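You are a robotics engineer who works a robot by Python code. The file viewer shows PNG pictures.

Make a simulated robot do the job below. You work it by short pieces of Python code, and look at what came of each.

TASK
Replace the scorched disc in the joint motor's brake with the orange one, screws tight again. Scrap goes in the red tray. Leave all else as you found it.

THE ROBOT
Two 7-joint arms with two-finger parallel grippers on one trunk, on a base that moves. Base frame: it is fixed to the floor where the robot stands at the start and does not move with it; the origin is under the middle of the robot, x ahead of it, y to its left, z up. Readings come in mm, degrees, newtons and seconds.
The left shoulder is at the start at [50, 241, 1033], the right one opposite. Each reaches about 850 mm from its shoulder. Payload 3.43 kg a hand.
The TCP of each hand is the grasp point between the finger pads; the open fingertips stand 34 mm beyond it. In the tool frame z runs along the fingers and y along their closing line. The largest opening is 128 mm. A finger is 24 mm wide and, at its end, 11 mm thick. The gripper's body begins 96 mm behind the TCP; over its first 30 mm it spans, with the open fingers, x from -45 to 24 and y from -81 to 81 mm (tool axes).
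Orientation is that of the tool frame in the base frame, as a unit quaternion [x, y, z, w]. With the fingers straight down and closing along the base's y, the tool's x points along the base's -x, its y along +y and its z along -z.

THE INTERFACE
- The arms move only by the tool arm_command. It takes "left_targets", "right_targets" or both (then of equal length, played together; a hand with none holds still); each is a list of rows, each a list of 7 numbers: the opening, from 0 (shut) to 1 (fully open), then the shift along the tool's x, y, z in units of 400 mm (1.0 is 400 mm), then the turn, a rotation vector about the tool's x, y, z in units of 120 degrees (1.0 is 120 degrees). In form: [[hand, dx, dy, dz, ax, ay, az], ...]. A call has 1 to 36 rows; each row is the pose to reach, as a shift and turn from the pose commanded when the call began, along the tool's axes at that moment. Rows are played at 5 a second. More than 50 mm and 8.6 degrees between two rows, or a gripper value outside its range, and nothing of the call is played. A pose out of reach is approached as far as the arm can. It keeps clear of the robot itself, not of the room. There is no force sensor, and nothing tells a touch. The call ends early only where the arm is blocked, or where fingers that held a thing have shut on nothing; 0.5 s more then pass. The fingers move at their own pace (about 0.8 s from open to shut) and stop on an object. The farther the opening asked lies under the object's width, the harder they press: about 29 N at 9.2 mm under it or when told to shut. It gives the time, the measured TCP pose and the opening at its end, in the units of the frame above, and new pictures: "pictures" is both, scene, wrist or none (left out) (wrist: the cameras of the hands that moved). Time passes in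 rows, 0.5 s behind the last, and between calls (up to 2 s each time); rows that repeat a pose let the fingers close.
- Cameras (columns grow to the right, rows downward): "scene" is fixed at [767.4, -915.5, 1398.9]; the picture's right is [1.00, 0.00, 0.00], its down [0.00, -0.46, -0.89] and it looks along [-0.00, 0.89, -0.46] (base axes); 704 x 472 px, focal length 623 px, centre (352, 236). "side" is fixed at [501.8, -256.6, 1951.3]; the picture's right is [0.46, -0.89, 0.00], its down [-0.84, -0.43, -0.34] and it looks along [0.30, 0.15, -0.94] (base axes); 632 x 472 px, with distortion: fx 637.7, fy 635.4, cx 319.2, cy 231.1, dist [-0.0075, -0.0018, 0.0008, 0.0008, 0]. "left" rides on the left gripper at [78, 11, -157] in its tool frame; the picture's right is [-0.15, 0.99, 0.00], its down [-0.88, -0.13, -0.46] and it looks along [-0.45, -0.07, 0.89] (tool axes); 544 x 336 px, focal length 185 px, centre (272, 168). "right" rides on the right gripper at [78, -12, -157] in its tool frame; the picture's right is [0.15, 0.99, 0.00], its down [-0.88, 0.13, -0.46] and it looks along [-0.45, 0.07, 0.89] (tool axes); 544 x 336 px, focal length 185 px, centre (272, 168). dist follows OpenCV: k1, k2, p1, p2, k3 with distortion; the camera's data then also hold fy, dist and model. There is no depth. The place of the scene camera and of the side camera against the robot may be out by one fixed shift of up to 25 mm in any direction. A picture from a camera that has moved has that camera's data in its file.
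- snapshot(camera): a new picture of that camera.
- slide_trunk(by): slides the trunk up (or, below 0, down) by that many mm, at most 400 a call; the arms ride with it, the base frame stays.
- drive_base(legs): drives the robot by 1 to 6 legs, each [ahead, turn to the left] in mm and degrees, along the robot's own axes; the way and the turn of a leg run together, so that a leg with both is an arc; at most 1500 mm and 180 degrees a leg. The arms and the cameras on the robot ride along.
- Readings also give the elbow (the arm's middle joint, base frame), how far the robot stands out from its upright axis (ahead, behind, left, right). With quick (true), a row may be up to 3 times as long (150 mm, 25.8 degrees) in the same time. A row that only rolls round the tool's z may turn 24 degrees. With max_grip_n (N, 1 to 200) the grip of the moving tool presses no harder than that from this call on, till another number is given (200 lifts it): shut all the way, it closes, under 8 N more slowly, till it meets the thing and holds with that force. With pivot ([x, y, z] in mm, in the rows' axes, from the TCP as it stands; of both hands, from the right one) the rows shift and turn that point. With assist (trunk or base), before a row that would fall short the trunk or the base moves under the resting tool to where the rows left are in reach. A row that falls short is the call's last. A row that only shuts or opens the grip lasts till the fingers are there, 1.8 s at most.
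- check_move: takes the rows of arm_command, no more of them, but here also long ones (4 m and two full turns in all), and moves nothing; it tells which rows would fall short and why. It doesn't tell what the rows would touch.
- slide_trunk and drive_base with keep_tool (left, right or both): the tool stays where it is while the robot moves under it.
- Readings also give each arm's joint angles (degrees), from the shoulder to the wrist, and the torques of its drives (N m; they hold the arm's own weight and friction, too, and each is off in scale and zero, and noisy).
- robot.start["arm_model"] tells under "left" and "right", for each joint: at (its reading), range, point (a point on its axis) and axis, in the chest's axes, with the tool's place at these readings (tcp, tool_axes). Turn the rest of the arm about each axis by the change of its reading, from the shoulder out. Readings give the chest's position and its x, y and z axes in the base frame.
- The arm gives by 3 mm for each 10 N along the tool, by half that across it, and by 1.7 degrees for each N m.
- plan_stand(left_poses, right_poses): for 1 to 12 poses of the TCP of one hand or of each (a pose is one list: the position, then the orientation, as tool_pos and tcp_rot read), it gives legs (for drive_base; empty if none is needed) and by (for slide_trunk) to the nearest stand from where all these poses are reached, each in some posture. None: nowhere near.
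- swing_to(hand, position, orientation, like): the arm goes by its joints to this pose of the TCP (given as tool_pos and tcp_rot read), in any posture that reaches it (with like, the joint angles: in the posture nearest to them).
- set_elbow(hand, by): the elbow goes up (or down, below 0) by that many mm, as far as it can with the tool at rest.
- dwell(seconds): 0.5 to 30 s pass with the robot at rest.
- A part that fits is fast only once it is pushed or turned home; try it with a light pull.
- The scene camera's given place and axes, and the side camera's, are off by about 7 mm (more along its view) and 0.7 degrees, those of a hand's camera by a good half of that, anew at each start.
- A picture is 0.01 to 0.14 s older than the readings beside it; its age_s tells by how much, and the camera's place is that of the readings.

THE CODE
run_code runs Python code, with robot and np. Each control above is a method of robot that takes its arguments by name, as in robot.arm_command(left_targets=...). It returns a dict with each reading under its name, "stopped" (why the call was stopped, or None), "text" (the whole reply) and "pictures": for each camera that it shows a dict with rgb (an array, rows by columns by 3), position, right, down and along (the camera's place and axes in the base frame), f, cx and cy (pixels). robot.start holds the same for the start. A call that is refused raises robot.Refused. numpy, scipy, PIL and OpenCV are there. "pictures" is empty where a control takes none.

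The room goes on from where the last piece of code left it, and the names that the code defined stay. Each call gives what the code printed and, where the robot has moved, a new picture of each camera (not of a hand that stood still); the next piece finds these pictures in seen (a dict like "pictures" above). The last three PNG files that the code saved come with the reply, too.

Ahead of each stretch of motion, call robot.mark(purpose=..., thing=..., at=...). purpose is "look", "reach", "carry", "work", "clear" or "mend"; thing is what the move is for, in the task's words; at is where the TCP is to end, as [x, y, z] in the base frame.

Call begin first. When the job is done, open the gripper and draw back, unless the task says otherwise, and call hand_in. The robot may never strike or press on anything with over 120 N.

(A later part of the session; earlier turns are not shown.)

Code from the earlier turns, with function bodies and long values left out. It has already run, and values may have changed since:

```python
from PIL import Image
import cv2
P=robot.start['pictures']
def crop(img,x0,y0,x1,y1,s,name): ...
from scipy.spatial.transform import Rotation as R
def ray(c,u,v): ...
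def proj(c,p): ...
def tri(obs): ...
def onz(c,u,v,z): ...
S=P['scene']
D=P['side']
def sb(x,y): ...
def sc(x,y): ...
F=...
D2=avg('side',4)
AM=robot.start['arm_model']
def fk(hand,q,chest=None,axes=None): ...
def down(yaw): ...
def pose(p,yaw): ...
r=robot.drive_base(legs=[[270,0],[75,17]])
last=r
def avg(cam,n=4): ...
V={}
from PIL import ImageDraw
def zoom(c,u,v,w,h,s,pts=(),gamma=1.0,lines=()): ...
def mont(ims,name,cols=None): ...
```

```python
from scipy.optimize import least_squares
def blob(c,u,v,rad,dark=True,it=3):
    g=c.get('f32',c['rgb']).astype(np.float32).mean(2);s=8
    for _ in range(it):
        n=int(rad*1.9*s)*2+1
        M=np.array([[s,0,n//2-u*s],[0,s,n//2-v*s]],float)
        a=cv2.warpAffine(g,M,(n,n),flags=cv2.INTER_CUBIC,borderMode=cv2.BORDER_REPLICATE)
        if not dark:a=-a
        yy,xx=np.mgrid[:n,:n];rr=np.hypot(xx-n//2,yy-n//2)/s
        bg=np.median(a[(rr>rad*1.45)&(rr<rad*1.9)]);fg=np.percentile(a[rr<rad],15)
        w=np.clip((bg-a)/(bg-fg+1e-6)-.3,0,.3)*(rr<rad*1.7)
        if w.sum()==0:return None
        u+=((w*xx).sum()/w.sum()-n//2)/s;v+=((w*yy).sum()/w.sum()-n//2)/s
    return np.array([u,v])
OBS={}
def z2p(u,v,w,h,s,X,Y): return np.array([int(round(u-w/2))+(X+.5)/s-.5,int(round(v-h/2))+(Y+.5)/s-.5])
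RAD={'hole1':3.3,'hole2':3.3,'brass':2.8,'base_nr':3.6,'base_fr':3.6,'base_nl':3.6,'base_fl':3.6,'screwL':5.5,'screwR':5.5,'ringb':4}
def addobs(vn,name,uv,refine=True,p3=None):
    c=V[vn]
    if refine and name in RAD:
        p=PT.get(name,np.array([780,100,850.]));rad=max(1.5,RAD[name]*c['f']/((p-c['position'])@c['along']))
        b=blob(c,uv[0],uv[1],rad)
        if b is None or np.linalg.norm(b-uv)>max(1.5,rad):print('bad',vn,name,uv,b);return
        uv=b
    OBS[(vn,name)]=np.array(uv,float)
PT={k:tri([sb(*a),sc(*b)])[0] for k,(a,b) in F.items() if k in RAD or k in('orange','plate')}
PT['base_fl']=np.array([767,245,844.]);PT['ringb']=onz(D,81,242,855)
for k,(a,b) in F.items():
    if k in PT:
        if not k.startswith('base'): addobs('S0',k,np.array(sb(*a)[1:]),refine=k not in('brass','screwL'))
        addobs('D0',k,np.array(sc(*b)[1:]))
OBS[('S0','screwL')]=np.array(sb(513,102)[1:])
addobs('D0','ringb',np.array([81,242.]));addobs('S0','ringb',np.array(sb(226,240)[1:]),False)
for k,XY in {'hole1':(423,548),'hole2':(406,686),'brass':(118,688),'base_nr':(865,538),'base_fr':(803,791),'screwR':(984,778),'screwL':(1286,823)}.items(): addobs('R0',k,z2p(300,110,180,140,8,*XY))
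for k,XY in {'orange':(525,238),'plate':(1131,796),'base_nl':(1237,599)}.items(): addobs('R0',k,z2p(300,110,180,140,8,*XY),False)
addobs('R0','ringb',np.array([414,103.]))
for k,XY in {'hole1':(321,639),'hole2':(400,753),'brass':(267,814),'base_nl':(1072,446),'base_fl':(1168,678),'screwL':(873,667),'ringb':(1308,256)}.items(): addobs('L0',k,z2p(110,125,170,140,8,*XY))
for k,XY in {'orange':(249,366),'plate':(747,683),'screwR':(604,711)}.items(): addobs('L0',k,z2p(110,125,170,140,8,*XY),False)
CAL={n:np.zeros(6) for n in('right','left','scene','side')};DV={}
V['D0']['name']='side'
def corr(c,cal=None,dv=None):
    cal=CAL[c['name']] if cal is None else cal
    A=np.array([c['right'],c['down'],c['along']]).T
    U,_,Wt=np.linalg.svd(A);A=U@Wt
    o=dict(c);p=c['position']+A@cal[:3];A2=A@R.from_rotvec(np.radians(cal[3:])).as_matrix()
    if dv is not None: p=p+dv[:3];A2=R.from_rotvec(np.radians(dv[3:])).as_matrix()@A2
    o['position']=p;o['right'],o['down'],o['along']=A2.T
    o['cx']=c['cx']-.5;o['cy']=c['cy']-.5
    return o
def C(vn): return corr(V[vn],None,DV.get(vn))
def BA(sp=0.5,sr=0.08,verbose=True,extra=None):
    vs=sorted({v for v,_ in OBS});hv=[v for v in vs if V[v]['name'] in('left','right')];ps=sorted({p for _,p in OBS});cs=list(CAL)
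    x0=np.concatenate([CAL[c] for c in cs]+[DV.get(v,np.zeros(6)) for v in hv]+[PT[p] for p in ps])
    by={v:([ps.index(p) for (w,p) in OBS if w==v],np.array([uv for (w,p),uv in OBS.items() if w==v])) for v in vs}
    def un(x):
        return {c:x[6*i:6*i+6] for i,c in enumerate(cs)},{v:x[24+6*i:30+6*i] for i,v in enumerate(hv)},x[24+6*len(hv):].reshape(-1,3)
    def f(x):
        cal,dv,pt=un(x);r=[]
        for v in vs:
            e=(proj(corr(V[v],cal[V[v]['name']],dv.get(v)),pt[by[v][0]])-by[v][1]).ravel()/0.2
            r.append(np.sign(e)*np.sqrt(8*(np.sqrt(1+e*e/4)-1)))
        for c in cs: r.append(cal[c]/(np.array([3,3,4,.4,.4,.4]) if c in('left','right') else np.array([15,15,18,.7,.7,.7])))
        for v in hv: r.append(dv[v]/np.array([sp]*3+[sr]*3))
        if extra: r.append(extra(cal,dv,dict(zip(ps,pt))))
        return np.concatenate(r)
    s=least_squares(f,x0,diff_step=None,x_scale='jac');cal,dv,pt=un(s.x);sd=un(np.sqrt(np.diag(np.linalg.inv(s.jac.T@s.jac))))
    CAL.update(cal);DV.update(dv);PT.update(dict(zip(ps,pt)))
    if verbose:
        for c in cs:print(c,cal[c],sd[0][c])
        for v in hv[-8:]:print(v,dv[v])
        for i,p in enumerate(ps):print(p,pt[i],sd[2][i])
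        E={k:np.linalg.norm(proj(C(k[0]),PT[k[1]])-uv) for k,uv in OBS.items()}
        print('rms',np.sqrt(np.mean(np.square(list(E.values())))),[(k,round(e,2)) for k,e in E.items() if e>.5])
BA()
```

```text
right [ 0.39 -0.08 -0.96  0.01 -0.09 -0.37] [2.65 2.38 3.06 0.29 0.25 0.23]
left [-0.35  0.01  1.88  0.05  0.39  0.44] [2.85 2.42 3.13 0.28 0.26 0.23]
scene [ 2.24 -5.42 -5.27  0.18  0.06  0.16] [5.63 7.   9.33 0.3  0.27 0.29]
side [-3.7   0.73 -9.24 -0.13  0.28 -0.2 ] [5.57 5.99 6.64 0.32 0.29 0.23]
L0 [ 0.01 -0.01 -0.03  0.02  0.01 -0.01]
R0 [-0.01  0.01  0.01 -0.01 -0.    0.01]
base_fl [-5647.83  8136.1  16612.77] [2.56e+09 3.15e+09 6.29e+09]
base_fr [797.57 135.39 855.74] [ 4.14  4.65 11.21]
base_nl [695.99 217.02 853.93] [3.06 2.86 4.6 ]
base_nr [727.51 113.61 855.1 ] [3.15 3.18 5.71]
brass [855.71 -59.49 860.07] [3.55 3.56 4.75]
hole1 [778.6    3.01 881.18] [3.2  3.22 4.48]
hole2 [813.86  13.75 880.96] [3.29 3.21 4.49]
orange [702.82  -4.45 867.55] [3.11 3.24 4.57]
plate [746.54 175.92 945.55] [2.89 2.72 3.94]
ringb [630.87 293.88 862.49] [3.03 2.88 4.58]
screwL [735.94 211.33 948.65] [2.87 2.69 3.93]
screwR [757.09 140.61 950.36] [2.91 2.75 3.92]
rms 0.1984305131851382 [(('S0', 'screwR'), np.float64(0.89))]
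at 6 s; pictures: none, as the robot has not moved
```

```python
from scipy.spatial.transform import Slerp
PT['base_fl']=PT['base_nl']+PT['base_fr']-PT['base_nr']
CMD={h:[np.array(last[h+'_tool_pos'],float),down(17.0),1.0] for h in('left','right')}
LOG=[]
def seg(a,b,step=45,rot=8.2):
    # a,b: (pos,Rotation,opening) -> list of poses after a up to b
    d=np.linalg.norm(np.array(b[0])-a[0]);rv=(a[1].inv()*b[1]).as_rotvec();ang=np.degrees(np.linalg.norm(rv))
    n=max(1,int(np.ceil(d/step-1e-6)),int(np.ceil(ang/rot-1e-6)))
    return [(np.array(a[0])+(np.array(b[0])-a[0])*i/n,a[1]*R.from_rotvec(rv*i/n),b[2]) for i in range(1,n+1)]
def path(h,wps):
    cur=tuple(CMD[h]);out=[]
    for w in wps:
        p,rot,o=w[:3];st=w[3] if len(w)>3 else 45
        p=cur[0] if p is None else np.array(p,float)
        rot=cur[1] if rot is None else (rot if isinstance(rot,R) else down(rot));o=cur[2] if o is None else o
        out+=seg(cur,(p,rot,o),st);cur=out[-1]
    return out
def rows(h,poses):
    p0,r0,_=CMD[h]
    return [[float(o)]+list(map(float,r0.inv().apply(p-p0)/400))+list(map(float,np.degrees((r0.inv()*r).as_rotvec())/120)) for p,r,o in poses]
def yaw_of(r): 
    x=-r.apply([1,0,0]);return np.degrees(np.arctan2(x[1],x[0]))
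def show(h,r=None):
    r=r or last;p=np.array(r[h+'_tool_pos']);q=R.from_quat(r[h+'_tcp_rot']);pf,rf,_=fk(h,r[h+'_joint angles'],r['chest position'],r['chest axes'])
    print(h,'t',r['clock'],'cmd',CMD[h][0],'yaw %.1f'%yaw_of(CMD[h][1]),'| read-cmd',p-CMD[h][0],np.degrees((q*CMD[h][1].inv()).as_rotvec()),'fk-cmd',pf-CMD[h][0],'open',r[h+'_opening'])
    print('   q',r[h+'_joint angles'],'tq',r[h+'_joint torques'],'chest',r['chest position'],'STOPPED: '+str(r['stopped']) if r['stopped'] else '')
def play(quiet=False,**kw):
    global last
    hs=[h for h in('left','right') if h in kw];ps={h:list(kw.pop(h)) for h in hs};n=max(map(len,ps.values()))
    for h in hs: ps[h]+=[ps[h][-1]]*(n-len(ps[h]))
    r=robot.arm_command(**{h+'_targets':rows(h,ps[h]) for h in hs},**kw);last=r
    for h in hs: CMD[h]=list(ps[h][-1])
    LOG.append(({h:tuple(CMD[h]) for h in CMD},{k:v for k,v in r.items() if k!='pictures'}))
    if not quiet or r['stopped']:
        for h in hs: show(h)
    if r['stopped']: print(r['text']);raise RuntimeError('stopped')
    return r
ps=path('right',[([862,28,1010],-73,0.5)])
print(robot.check_move(right_targets=rows('right',ps))['text'])
robot.mark(purpose='reach',thing='hex key',at=[862,28,946])
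play(right=ps)
V['R1']=avg('right');V['S1']=avg('scene');V['L1']=avg('left')
c=V['R1'];Rt=R.from_quat(last['right_tcp_rot']).as_matrix();print(Rt.T@(c['position']-last['right_tool_pos']))
zoom(c,272,130,440,260,3,pts=[proj(corr(c),p) for p in PT.values()]).save('a.png')
```

```text
every row is in reach
right t 8.5 cmd [ 862.   28. 1010.] yaw -73.0 | read-cmd [ 0.3 -1.2  0.2] [-0.02  0.16  0.09] fk-cmd [ 0.6  -0.64 -1.26] open 64.2
   q [111.6, 27.6, -110.2, 87.1, -70.2, 81.9, -35.3] tq [12.41, -1.34, 6.23, -1.76, -0.05, -0.22, 0.22] chest [341.8, 10.7, 1183.4] 
[  77.77  -10.55 -155.64]
at 9 s; pictures: scene, right, side, a.png
```

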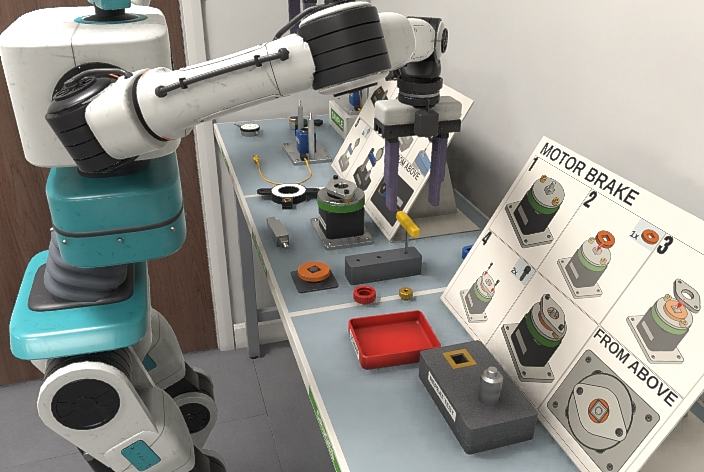

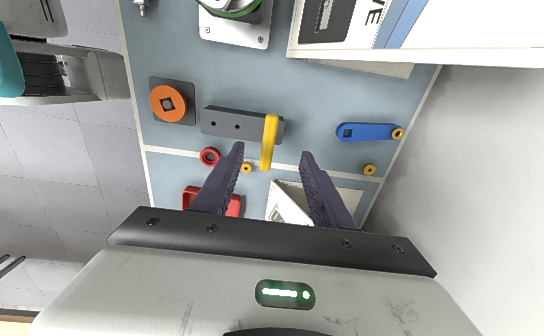

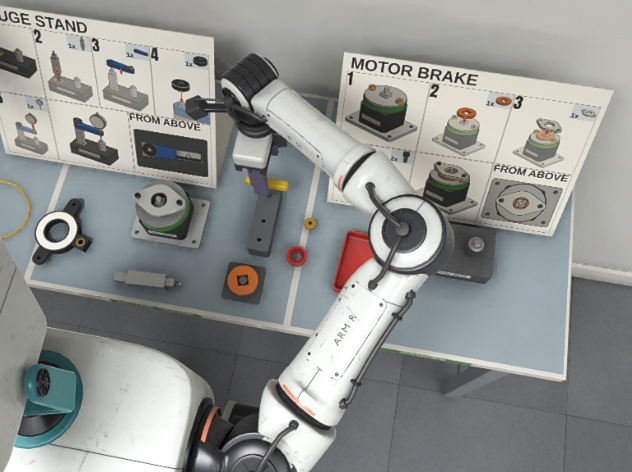

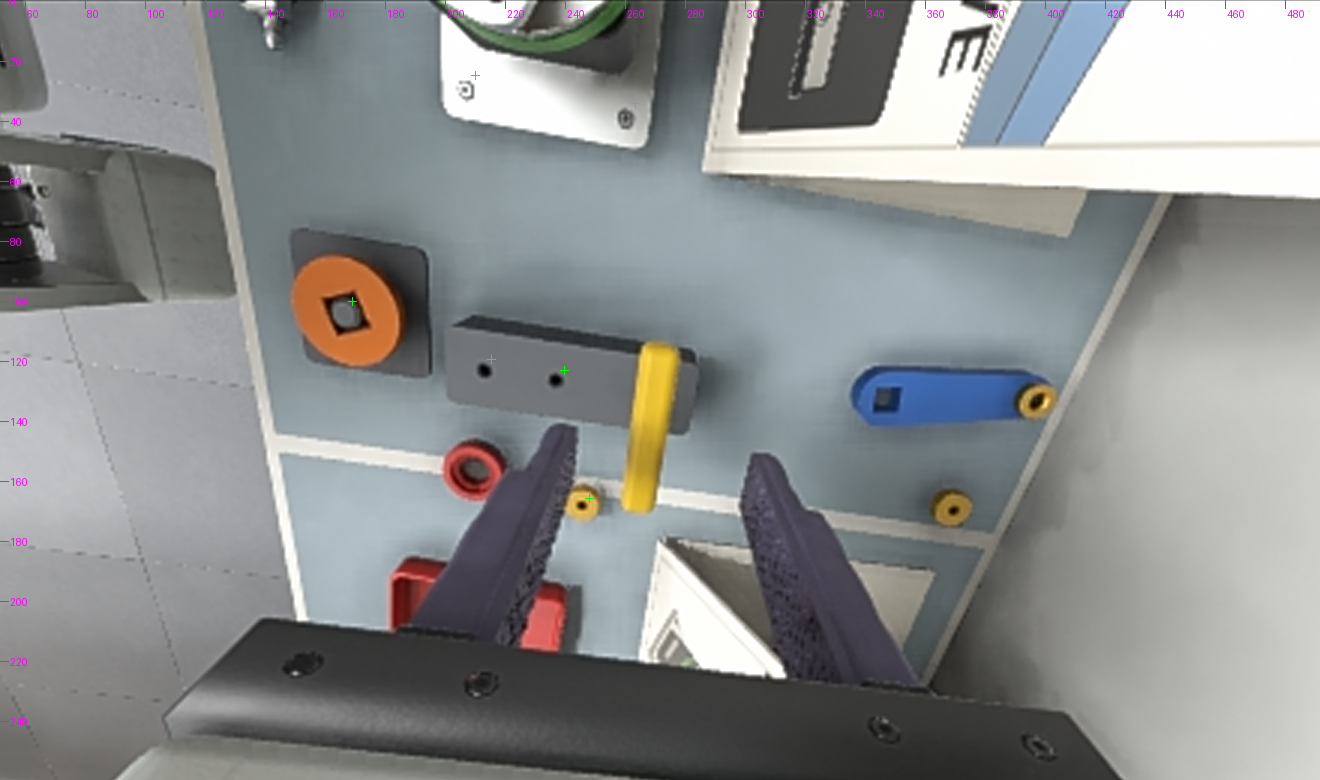

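```python
np.set_printoptions(precision=4)
for k in('L0','L1'):print(V[k]['position'],V[k]['along'],V[k]['right'],V[k]['read']['left_tool_pos'],V[k]['read']['left_joint angles'],V[k]['read']['robot x, y, heading'],V[k]['read']['chest axes'])
np.set_printoptions(precision=2)
for (v,k),uv in list(OBS.items()):
    if v=='L0' and k in RAD and k!='screwR':
        addobs('L1',k,uv);print(k,OBS[('L1',k)]-uv)
def shift(a,b,x0,y0,x1,y1,mode=cv2.MOTION_TRANSLATION):
    A=a.get('f32',a['rgb']).astype(np.float32).mean(2)[y0:y1,x0:x1];B=b.get('f32',b['rgb']).astype(np.float32).mean(2)[y0:y1,x0:x1]
    cc,W=cv2.findTransformECC(A,B,np.eye(2,3,dtype=np.float32),mode,(3,100,1e-6),None,3);return W[:,2],cc
print('trunk in scene',shift(V['S0'],V['S1'],30,190,200,360))
mont([zoom(V['R1'],215,95,150,150,8)],'a.png')
mont([zoom(V['R1'],272,160,110,110,8),zoom(V['R0'],272,165,170,80,5)],'b.png')
```

```text
[ 576.   471.8 1322.3] [ 0.4498  0.0682 -0.8905] [-0.1483  0.9889  0.0009] [652.4, 482.5, 1164.8] [-25.4, 131.3, 37.3, 90.3, 126.7, -93.8, 23.9] [342.1, 13.5, 16.9] [[0.9563, 0.2923, -0.0001], [-0.2923, 0.9563, -0.0004], [0.0, 0.0004, 1.0]]
[ 576.1  471.6 1322.5] [ 0.4499  0.0687 -0.8904] [-0.1488  0.9888  0.0012] [652.5, 482.4, 1164.9] [-25.5, 131.2, 37.3, 90.4, 126.6, -93.7, 23.9] [342.4, 13.6, 16.9] [[0.9562, 0.2926, 0.0], [-0.2926, 0.9562, 0.0], [0.0, 0.0, 1.0]]
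hole1 [-0.29 -0.18]
hole2 [-0.29 -0.17]
brass [-0.11 -0.09]
base_nl [-0.16 -0.17]
base_fl [ 0.01 -0.06]
screwL [-0.14 -0.09]
ringb [-0.08 -0.18]
trunk in scene (array([ 0.22, -0.41], dtype=float32), 0.9956573414022263)
at 9 s; pictures: a.png, b.png
```

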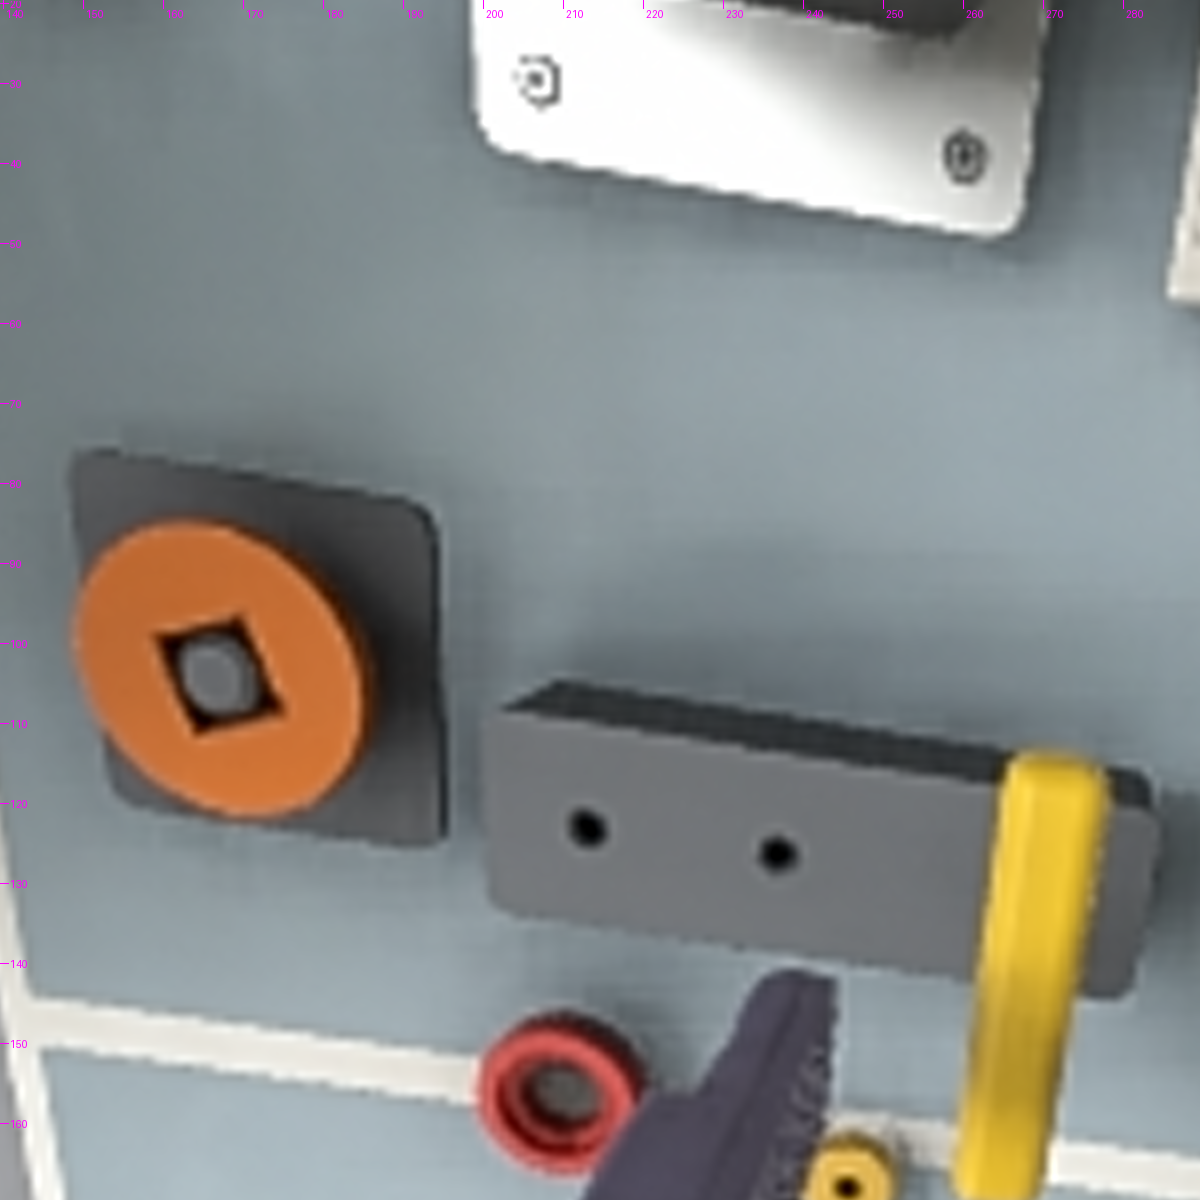

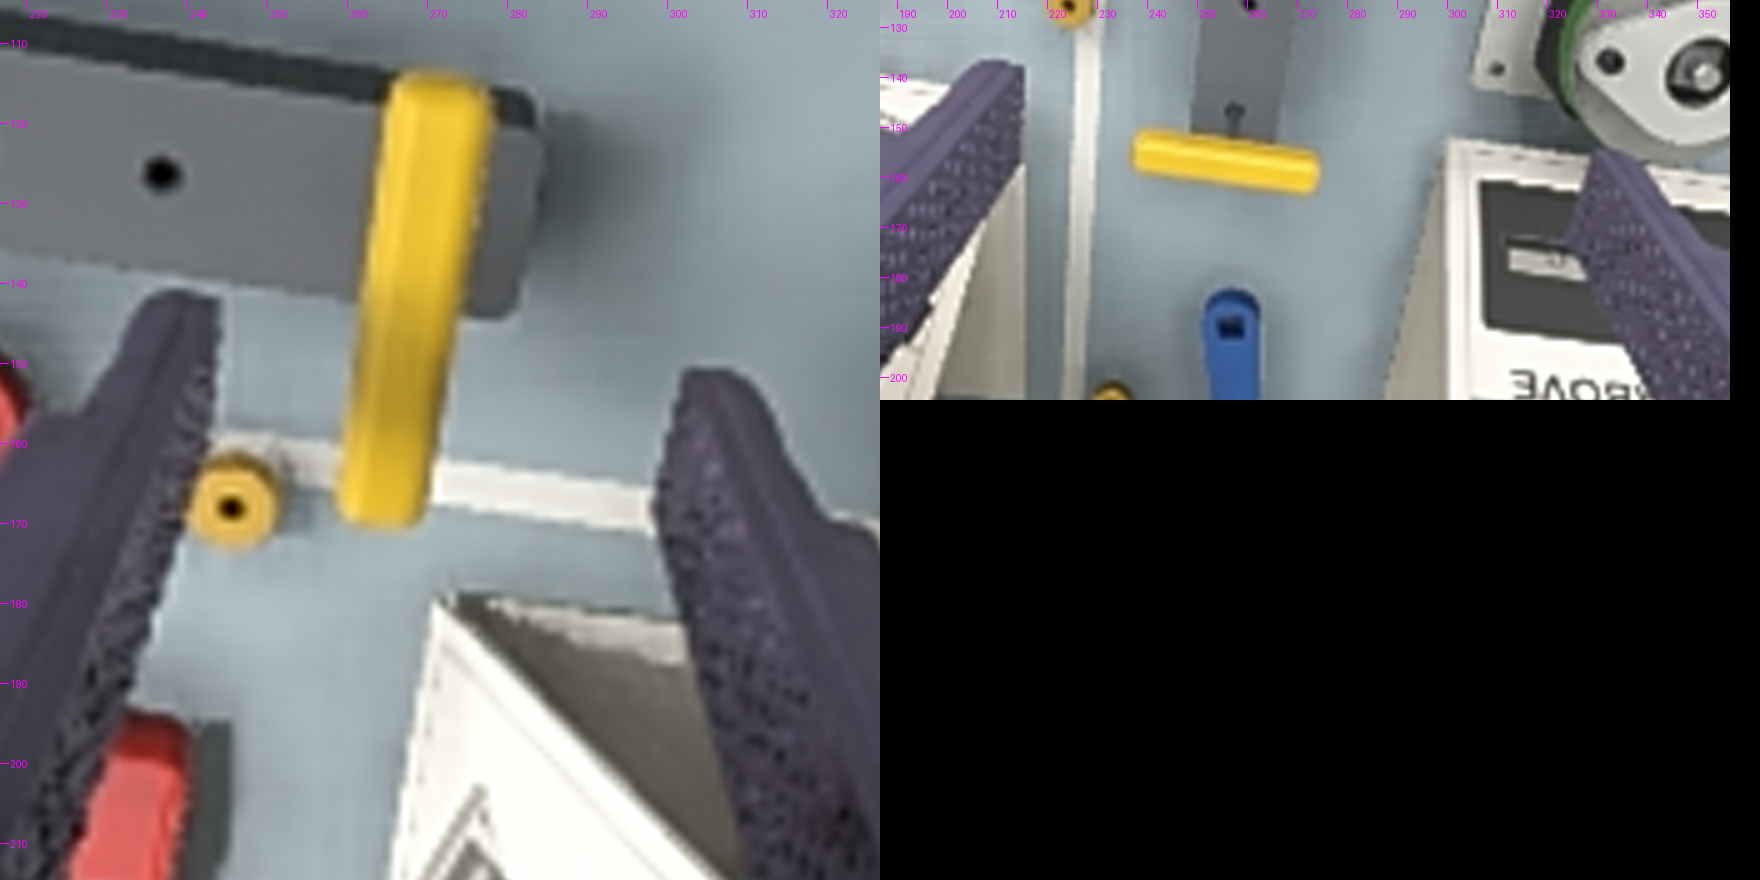

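```python
for k,XY in {'hole1':(587,829),'hole2':(777,854),'brass':(847,1187)}.items(): addobs('R1',k,z2p(215,95,150,150,8,*XY))
for k,XY in {'orange':(221,677),'base_nr':(536,79),'base_fr':(964,157)}.items(): addobs('R1',k,z2p(215,95,150,150,8,*XY),False)
RAD['brass2']=2.8;RAD['blueb']=3.5
PT['brass2']=onz(D,315.5,113.5,858);PT['blueb']=onz(D,279,99.5,860)
addobs('R1','brass2',np.array([369.3,169.8]));addobs('R0','brass2',np.array([233.3,205.5]));addobs('D0','brass2',np.array([315.5,113.3]))
BA(sp=0.3,sr=0.05)
MOUNT={}
for h,vn in(('right','R1'),('left','L1')):
    c=V[vn];Rt=CMD[h][1].as_matrix();A=np.array([c['right'],c['down'],c['along']]).T
    print(h,np.round(Rt.T@A,4).tolist())
c=C('R1')
print([proj(c,CMD['right'][0]+CMD['right'][1].apply([x,y,34])) for y in(-32.1,32.1) for x in(12,-12)])
def yellow(c):
    a=c.get('f32',c['rgb']).astype(np.float32);return (a[...,0]-a[...,2])
def contour(field,u,v,w,level,s=6):
    x0=int(u-w);y0=int(v-w)
    M=np.array([[s,0,-x0*s],[0,s,-y0*s]],float)
    a=cv2.warpAffine(field.astype(np.float32),M,(2*w*s,2*w*s),flags=cv2.INTER_CUBIC)
    cs,_=cv2.findContours((a>level).astype(np.uint8),cv2.RETR_LIST,cv2.CHAIN_APPROX_NONE)
    cs=sorted(cs,key=lambda k:-cv2.contourArea(k))
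    return [k[:,0,:]/s+[x0,y0] for k in cs]
ANG=np.radians(np.arange(0,360,7.5));DIRS=np.c_[np.cos(ANG),np.sin(ANG)]
SPH=R.random(400,random_state=1).apply([0,0,1])
def handle_pts(x):
    cx,cy,cz,yaw,L,W,H,r=x
    b=np.array([[i*(W/2-r),j*(L/2-r),k*(H/2-r)] for i in(-1,1) for j in(-1,1) for k in(-1,1)])
    return R.from_euler('z',yaw,degrees=True).apply((b[:,None]+r*SPH).reshape(-1,3))+[cx,cy,cz]
sup={}
for vn in('R0','R1','L1','S0','D0'):
    c=C(vn);u,v=proj(c,[860,26,941]);k=contour(yellow(c),u,v,36,70)[0];sup[vn]=(k@DIRS.T).max(0)
s=least_squares(lambda x:np.concatenate([(proj(C(vn),handle_pts(x))@DIRS.T).max(0)-sup[vn] for vn in sup]),[860,26,941,17,72,16,16,4],loss='soft_l1',f_scale=.3)
print(s.x,np.abs(s.fun).reshape(len(sup),-1).mean(1));HANDLE=s.x
print('keyhole',tri([(C('S0'),*sb(937,559)[1:]),(C('D0'),*sc(956,270)[1:]),(C('R0'),*z2p(300,110,180,140,8,383,857)),(C('L0'),*z2p(110,125,170,140,8,495,899))]))
```

```text
right [-0.33 -3.07 -4.17  0.24 -0.04 -0.2 ] [1.   1.68 2.61 0.19 0.15 0.2 ]
left [-0.32 -1.85  0.64  0.32  0.29  0.57] [2.47 2.13 2.93 0.21 0.19 0.22]
scene [-1.97 -0.97 -8.83  0.33  0.02  0.42] [4.69 5.28 5.14 0.24 0.25 0.21]
side [ -1.46   3.42 -14.69  -0.28   0.18  -0.02] [4.28 4.81 4.51 0.23 0.21 0.21]
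L0 [ 0.03 -0.04  0.06 -0.01  0.   -0.  ]
L1 [-0.05  0.03 -0.07  0.02  0.   -0.  ]
R0 [ 0.01 -0.03 -0.08 -0.01  0.    0.01]
R1 [ 0.01  0.04  0.08 -0.   -0.01 -0.01]
base_fl [ 632.93  398.18 1175.8 ] [135.04 169.43 336.91]
base_fr [792.9 133.3 855.1] [0.74 0.92 3.48]
base_nl [691.03 215.48 853.95] [1.09 1.19 3.3 ]
base_nr [722.21 111.53 855.8 ] [0.8 0.9 3.3]
brass [850.58 -62.33 858.96] [0.58 0.59 3.31]
brass2 [1062.37   35.23  857.45] [1.61 1.03 3.61]
hole1 [773.66   0.39 880.59] [0.55 0.57 3.19]
hole2 [808.98  11.25 880.25] [0.51 0.55 3.19]
orange [697.67  -6.91 867.13] [0.74 0.72 3.22]
plate [742.1  174.24 945.27] [0.87 0.96 3.01]
ringb [625.95 292.72 862.93] [1.41 1.54 3.33]
screwL [731.57 209.78 948.52] [0.97 1.08 3.01]
screwR [752.64 138.76 949.97] [0.78 0.85 3.  ]
rms 0.18650233538004254 [(('S0', 'screwR'), np.float64(0.91))]
right [[0.1466, -0.8803, -0.4514], [0.9892, 0.132, 0.0638], [0.0034, -0.4559, 0.89]]
left [[-0.1468, -0.8807, -0.4503], [0.9891, -0.1312, -0.0658], [-0.0012, -0.4551, 0.8904]]
[array([244.01, 140.85]), array([242.27, 160.71]), array([301.92, 149.23]), array([297.33, 168.31])]
[857.25  25.82 937.86  17.27  75.68  16.73  17.12   6.4 ] [0.21 0.22 0.41 0.47 0.17]
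keyhole (array([857.89,  25.55, 880.35]), [1.1, 0.8, 0.5, 0.8])
at 9 s; pictures: none, as the robot has not moved
```

```python
PT['base_fl']=PT['base_nl']+PT['base_fr']-PT['base_nr']
for v in('L0','L1'): OBS.pop((v,'base_fl'),None)
OBS.pop(('S0','screwR'))
KEYHOME=np.array([857.3,25.8,941.])
robot.mark(purpose='reach',thing='hex key',at=list(KEYHOME))
play(right=path('right',[([857.3,25.8,975],-72.9,0.35),(KEYHOME,None,0.25),(None,None,0.0)]))
V['R2']=avg('right');V['S2']=avg('scene')
def tcp_cam(vn):
    # tool pose from the given camera pose
    c=V[vn];A=np.array([c['right'],c['down'],c['along']]).T;M,t=MOUNT[c['name']];Rt=R.from_matrix(A@M.T);return c['position']-Rt.apply(t),Rt
for h,t in(('right',[77.6,-11.5,-157]),('left',[77.6,11.5,-157])):
    c=P[h];A=np.array([c['right'],c['down'],c['along']]).T;MOUNT[h]=(down(0).as_matrix().T@A,np.array(t))
for vn in('R0','R1','R2','L0','L1'):
    p,r=tcp_cam(vn);print(vn,p,yaw_of(r),np.degrees(r.apply([0,0,1])[:2]))
mont([zoom(V['R2'],250,140,200,160,5,pts=[proj(C('R2'),p) for p in PT.values()]),zoom(V['S2'],400,235,80,100,8)],'a.png')
```

```text
right t 9.8 cmd [857.3  25.8 941. ] yaw -72.9 | read-cmd [-0.2 -2.2 -0.3] [-0.09  0.07  0.05] fk-cmd [-0.32 -0.24 -1.44] open 15.1
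   q [105.2, 28.0, -113.0, 89.9, -76.0, 74.9, -32.9] tq [12.77, -0.58, 6.25, -1.36, 0.02, -0.13, 0.22] chest [341.7, 10.7, 1183.4] 
R0 [ 781.29   26.63 1125.57] 16.929227019469753 [ 0.   -0.06]
R1 [ 862.9    27.12 1008.83] -73.01725928973119 [-0.21 -0.04]
R2 [856.58  24.76 940.86] -72.91338594607075 [-0.08 -0.16]
L0 [ 653.56  483.71 1165.31] 16.940583417315903 [-0.01  0.11]
L1 [ 653.67  483.6  1165.52] 16.96936107451931 [-0.    0.13]
at 10 s; pictures: scene, right, side, a.png
```

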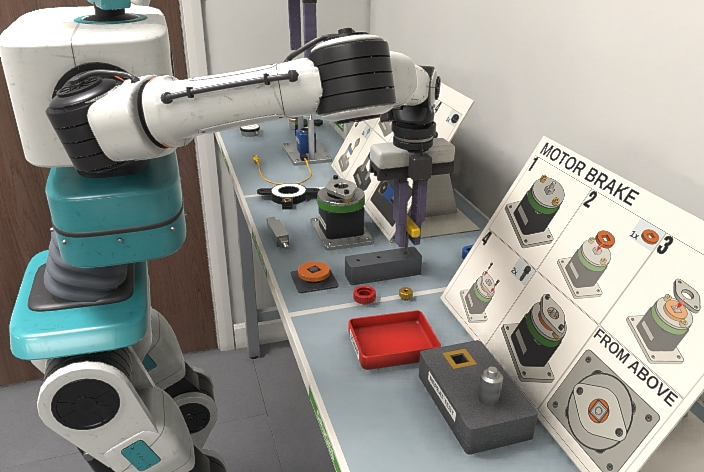

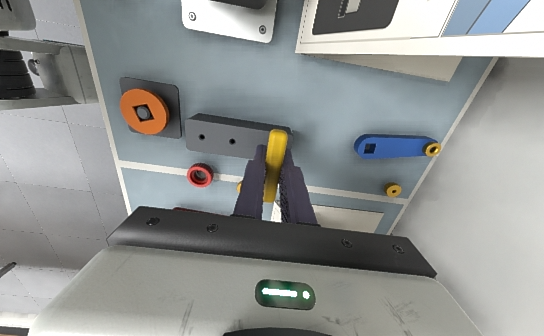

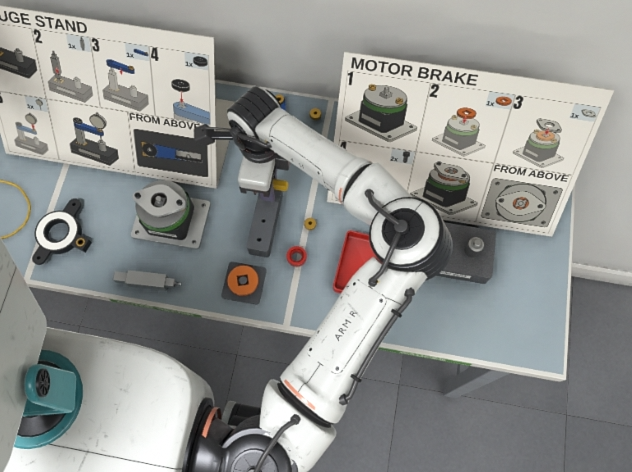

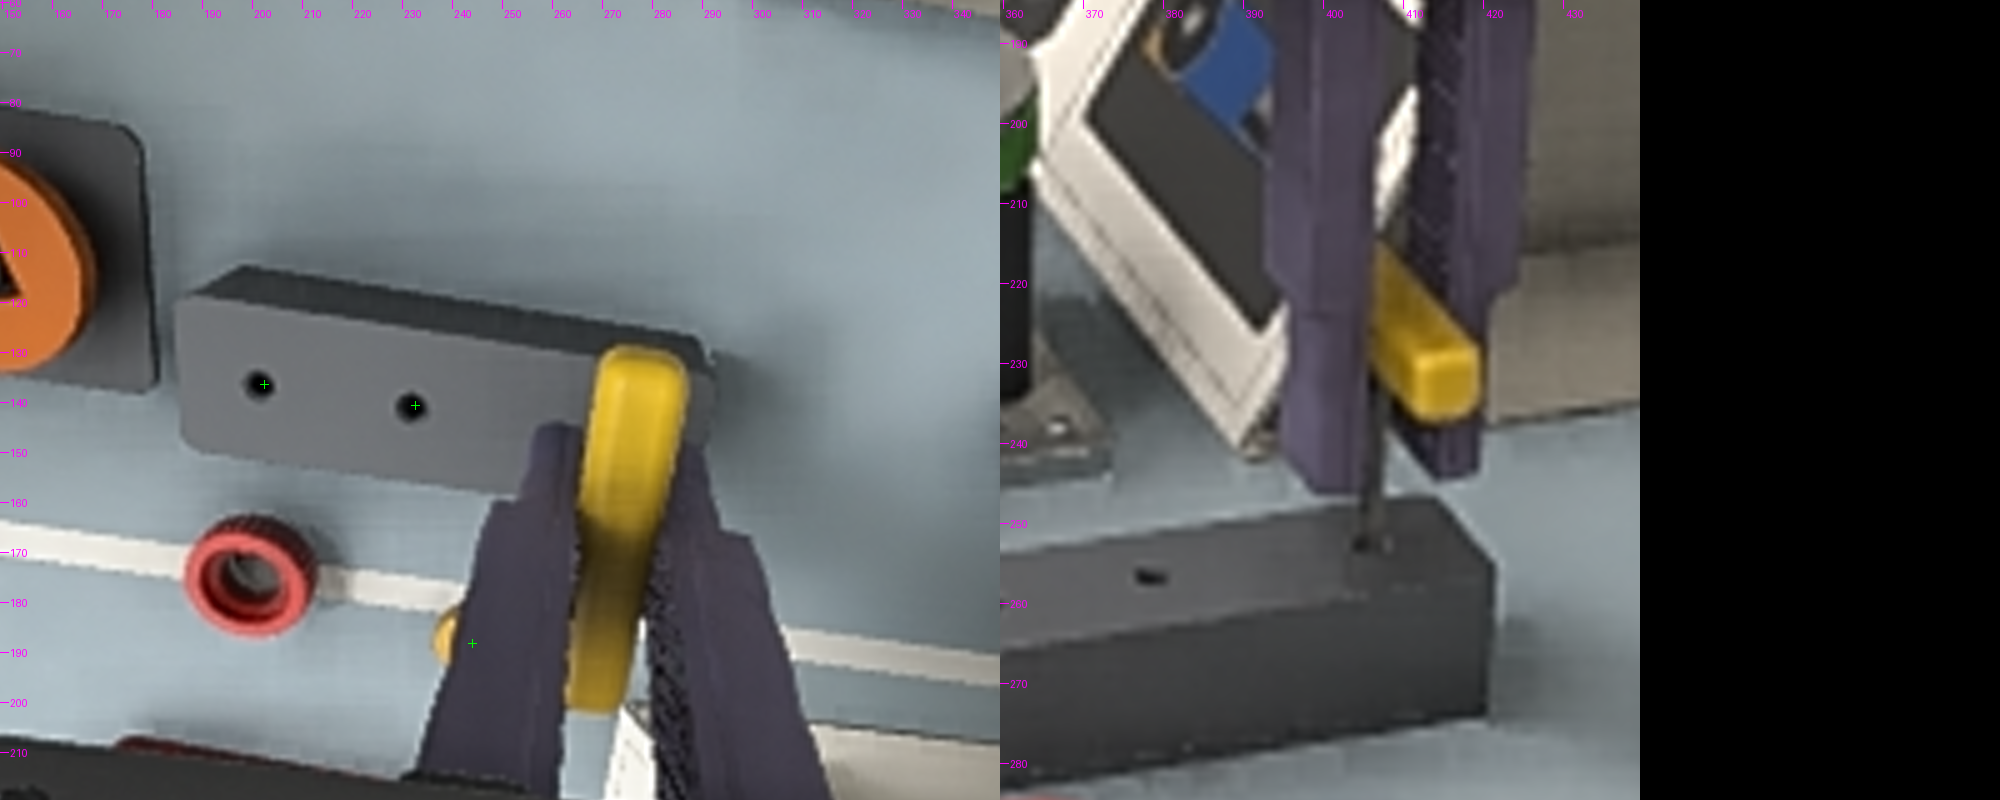

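```python
def auto(vn,names,tol=3):
    c=C(vn)
    for k in names:
        uv=proj(c,PT[k])
        if 6<uv[0]<c['rgb'].shape[1]-6 and 6<uv[1]<c['rgb'].shape[0]-6: addobs(vn,k,uv)
auto('R2',['hole1','hole2','brass2','base_nr','base_fr'])
robot.mark(purpose='carry',thing='hex key',at=[752.6,138.8,1050])
play(right=path('right',[([857.3,25.8,985],None,None,25),([835,48,1045],-89,None)]))
V['R3']=avg('right');V['S3']=avg('scene');V['L3']=avg('left');V['D3']=avg('side')
auto('R3',['hole1','hole2','brass2','base_fr','brass']);auto('L3',['hole1','hole2','brass','base_nl','ringb','screwL'])
BA(sp=0.5,sr=0.08)
print(tcp_cam('R3')[0]-CMD['right'][0])
p=CMD['right'][0]
ims=[]
for vn in('S3','L3','D3'):
    c=C(vn);ims.append(zoom(c,*proj(c,p-[0,0,50]),70,80,9,pts=[proj(c,p-[0,0,d]) for d in(0,34,60,80,100)]))
mont(ims,'a.png')
```

```text
right t 11.1 cmd [ 835.   48. 1045.] yaw -89.0 | read-cmd [ 2.7 -1.1 -1.8] [0.16 0.   0.13] fk-cmd [ 2.56  0.27 -1.41] open 15.1
   q [116.4, 25.0, -109.5, 88.6, -65.9, 83.5, -15.8] tq [12.19, -0.74, 6.41, -2.74, 0.08, -0.17, 0.19] chest [341.2, 11.9, 1182.6] 
right [ 0.35 -3.63 -5.38  0.09 -0.1  -0.19] [0.87 1.57 2.57 0.17 0.14 0.19]
left [-0.45 -2.73  0.66  0.23  0.22  0.5 ] [2.27 2.09 2.89 0.2  0.19 0.21]
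scene [-5.59 -2.65 -9.35  0.33  0.19  0.16] [4.67 5.09 4.72 0.23 0.25 0.22]
side [ -1.67   5.32 -13.55  -0.16   0.16  -0.07] [4.08 4.52 4.06 0.21 0.2  0.2 ]
L0 [ 0.03 -0.07  0.06 -0.01  0.01  0.  ]
L1 [-0.02 -0.   -0.07  0.02  0.   -0.01]
L3 [-0.07  0.05 -0.03  0.01 -0.   -0.01]
R0 [ 0.02 -0.07 -0.21 -0.01  0.01  0.06]
R1 [-0.28 -0.01  0.39 -0.02 -0.01 -0.07]
R2 [ 0.2   0.02 -0.04  0.02  0.03  0.03]
R3 [ 0.14  0.09 -0.11 -0.01 -0.02 -0.01]
base_fr [792.86 133.73 855.71] [0.74 0.82 3.25]
base_nl [690.83 215.34 855.51] [1.04 1.09 3.17]
base_nr [722.26 112.05 855.85] [0.78 0.85 3.13]
brass [850.26 -61.7  860.88] [0.67 0.67 3.16]
brass2 [1060.6    35.42  861.35] [1.33 1.04 3.3 ]
hole1 [773.28   0.75 882.37] [0.6  0.63 3.05]
hole2 [808.59  11.56 882.18] [0.58 0.61 3.06]
orange [697.51  -6.56 868.61] [0.73 0.77 3.09]
plate [741.63 174.27 946.78] [0.85 0.89 2.92]
ringb [625.88 292.38 864.35] [1.32 1.4  3.22]
screwL [731.12 209.79 949.96] [0.94 0.97 2.92]
screwR [752.59 138.8  950.26] [0.77 0.79 2.9 ]
rms 0.1862670547946645 [(('R3', 'brass'), np.float64(1.1))]
[ 2.6  -1.43 -0.32]
at 11 s; pictures: scene, right, side, a.png
```

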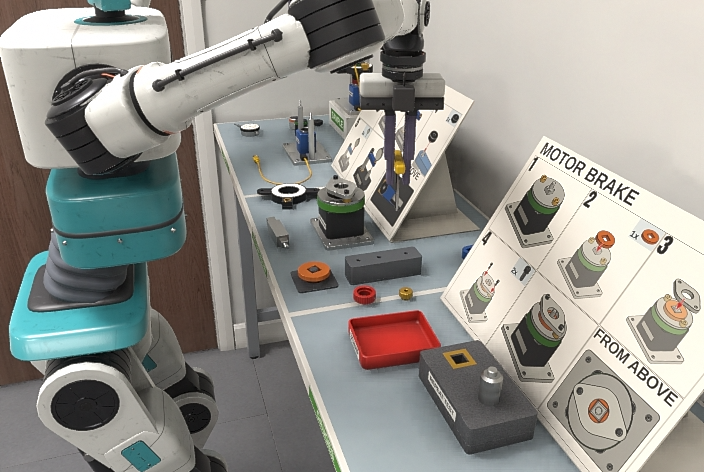

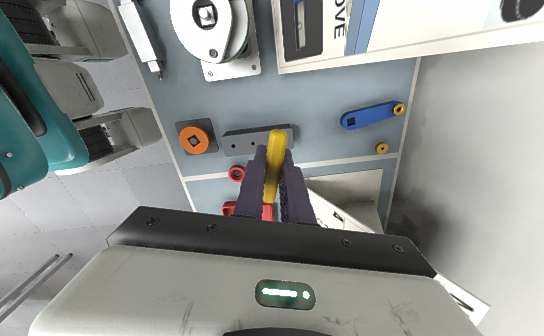

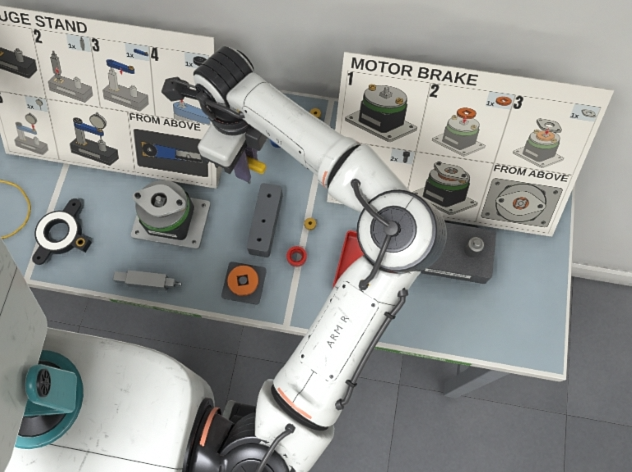

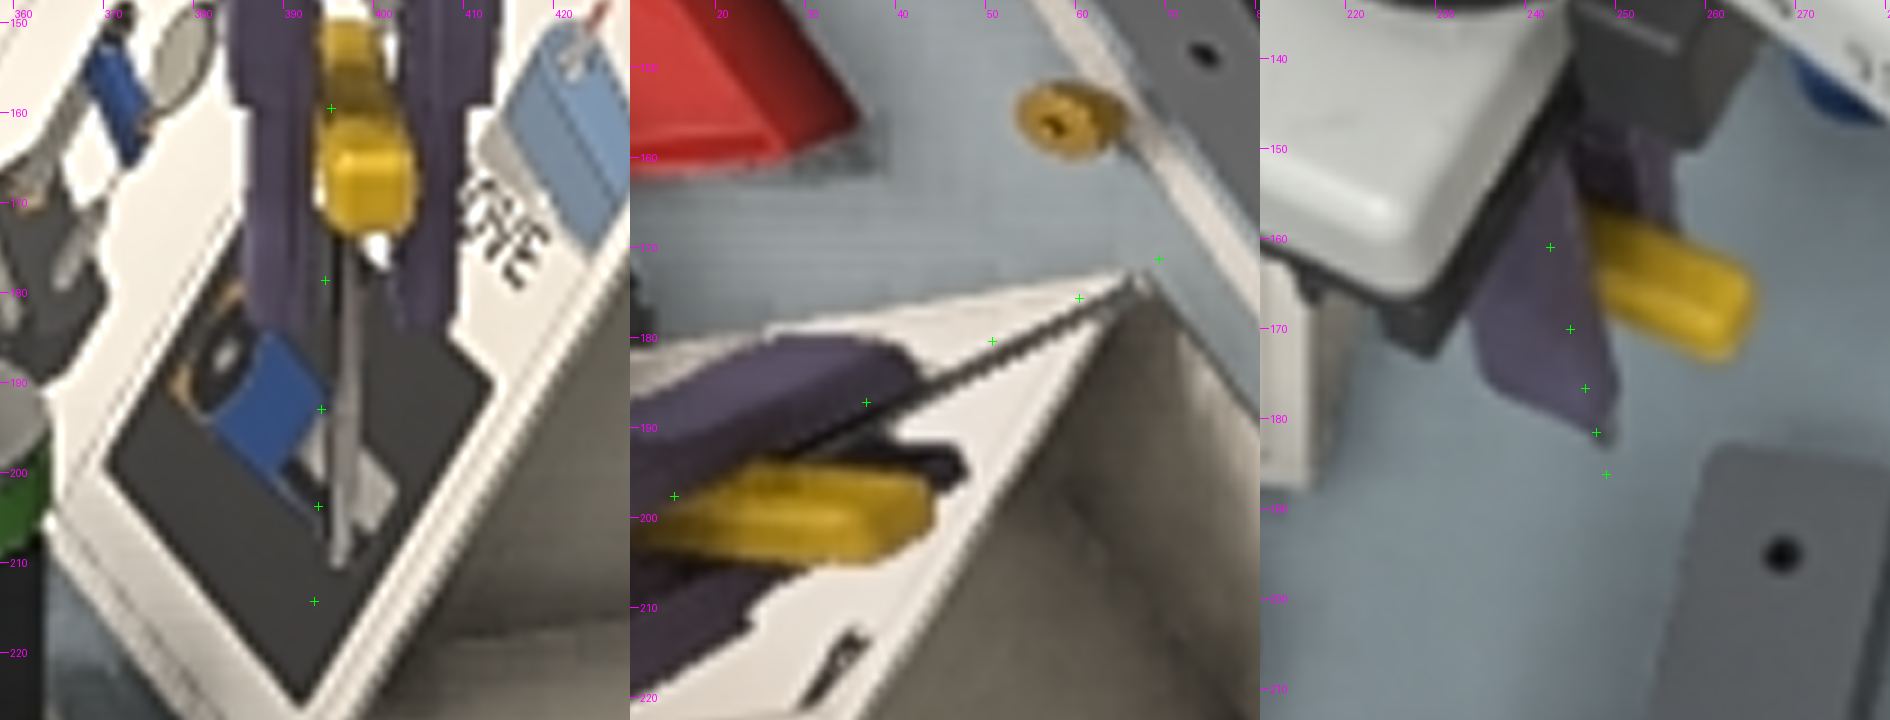

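```python
V['R4']=avg('right');V['S4']=avg('scene');V['L4']=avg('left');V['D4']=avg('side')
print(tcp_cam('R4')[0]-CMD['right'][0],tcp_cam('L4')[0]-tcp_cam('L3')[0],robot.snapshot(camera='right')['text'])
print(shift(V['R3'],V['R4'],170,30,250,160),shift(V['S3'],V['S4'],370,60,440,215))
zoom(V['R4'],230,85,140,170,7).save('a.png')
```

```text
[ 2.6  -1.43 -0.32] [0. 0. 0.] taken
(array([ 0., -0.], dtype=float32), 0.9999288796973235) (array([ 0., -0.], dtype=float32), 0.9999950573012717)
at 11 s; pictures: a.png
```

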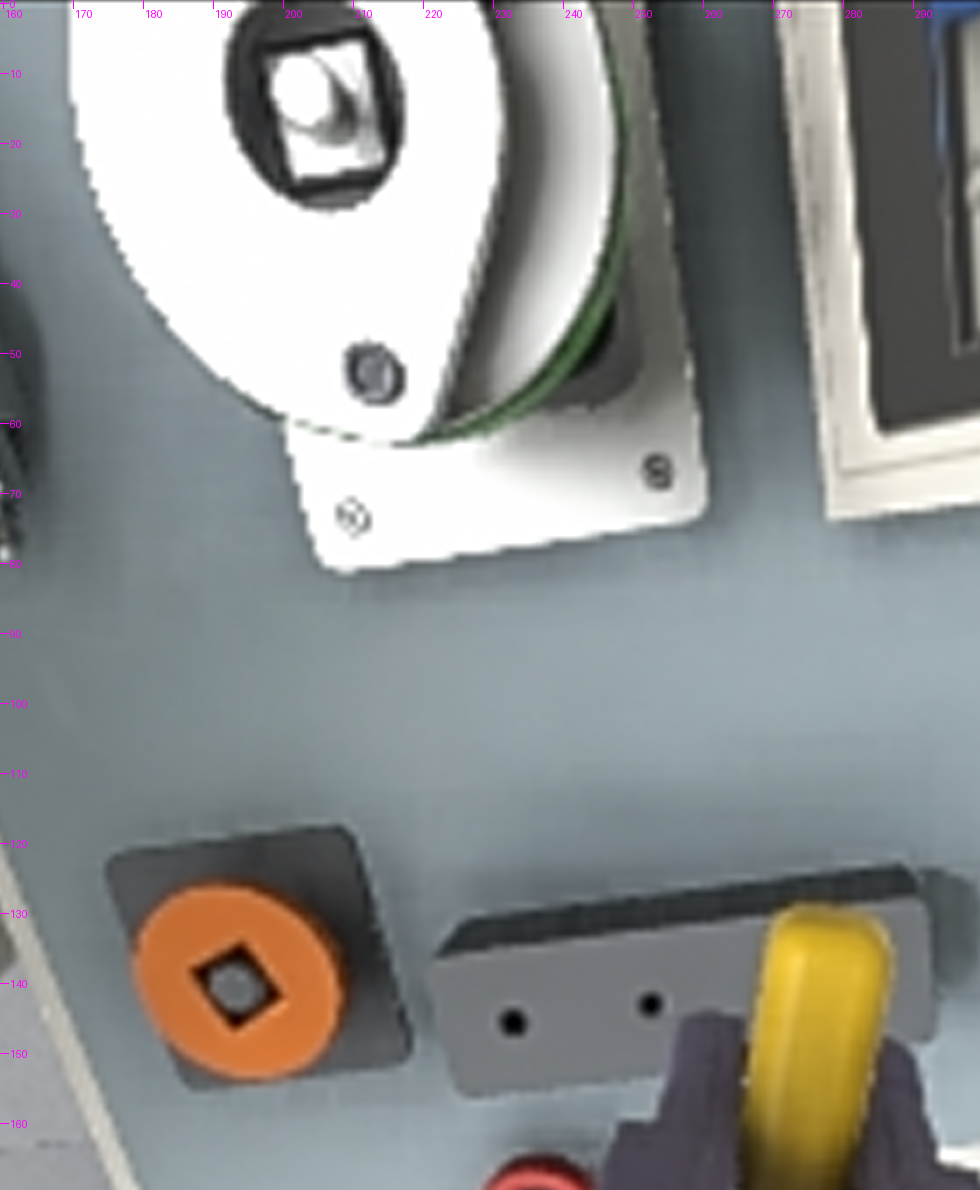

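```python
OBS.pop(('R3','brass'))
addobs('R3','screwR',z2p(230,85,140,170,7,373,373),False);addobs('R3','orange',z2p(230,85,140,170,7,238,986),False);addobs('R3','base_nr',z2p(230,85,140,170,7,352,517),False)
ps=path('right',[([812,73,1064],-130,None),([752.6,139.5,1053],-245,None)])
print(len(ps),robot.check_move(right_targets=rows('right',ps))['text'])
play(right=ps)
N=[4]
def look(cams='RSLD'):
    N[0]+=1;n=str(N[0])
    for k in cams: V[k+n]=avg({'R':'right','S':'scene','L':'left','D':'side'}[k],3);V[k+n]['cmd']={h:tuple(CMD[h]) for h in CMD}
    for k,h in(('R','right'),('L','left')):
        if k in cams:
            p,r=tcp_cam(k+n);print(k+n,'cam-cmd',p-CMD[h][0],np.degrees((r*CMD[h][1].inv()).as_rotvec()))
    return n
n=look()
p=CMD['right'][0]
mont([zoom(C(k+n),*proj(C(k+n),p-[0,0,80]),70,70,9,pts=[proj(C(k+n),q) for q in PT.values()]) for k in 'SLD'],'a.png')
zoom(C('R'+n),272,110,300,200,5,pts=[proj(C('R'+n),q) for q in PT.values()]).save('b.png')
```

```text
20 every row is in reach
right t 15.6 cmd [ 752.6  139.5 1053. ] yaw 115.0 | read-cmd [ 1.5 -0.8  1.2] [0.   0.   0.16] fk-cmd [1.64 0.16 2.  ] open 15.1
   q [135.3, 1.3, -128.0, 88.2, -38.0, 66.6, 140.9] tq [10.33, 3.19, 4.14, -4.45, 0.0, -0.07, 0.18] chest [341.4, 10.7, 1184.0] 
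R5 cam-cmd [2.7  0.35 1.39] [-0.08 -0.03  0.15]
L5 cam-cmd [1.36 0.93 0.82] [ 0.14  0.01 -0.03]
at 16 s; pictures: scene, right, side, a.png, b.png
```

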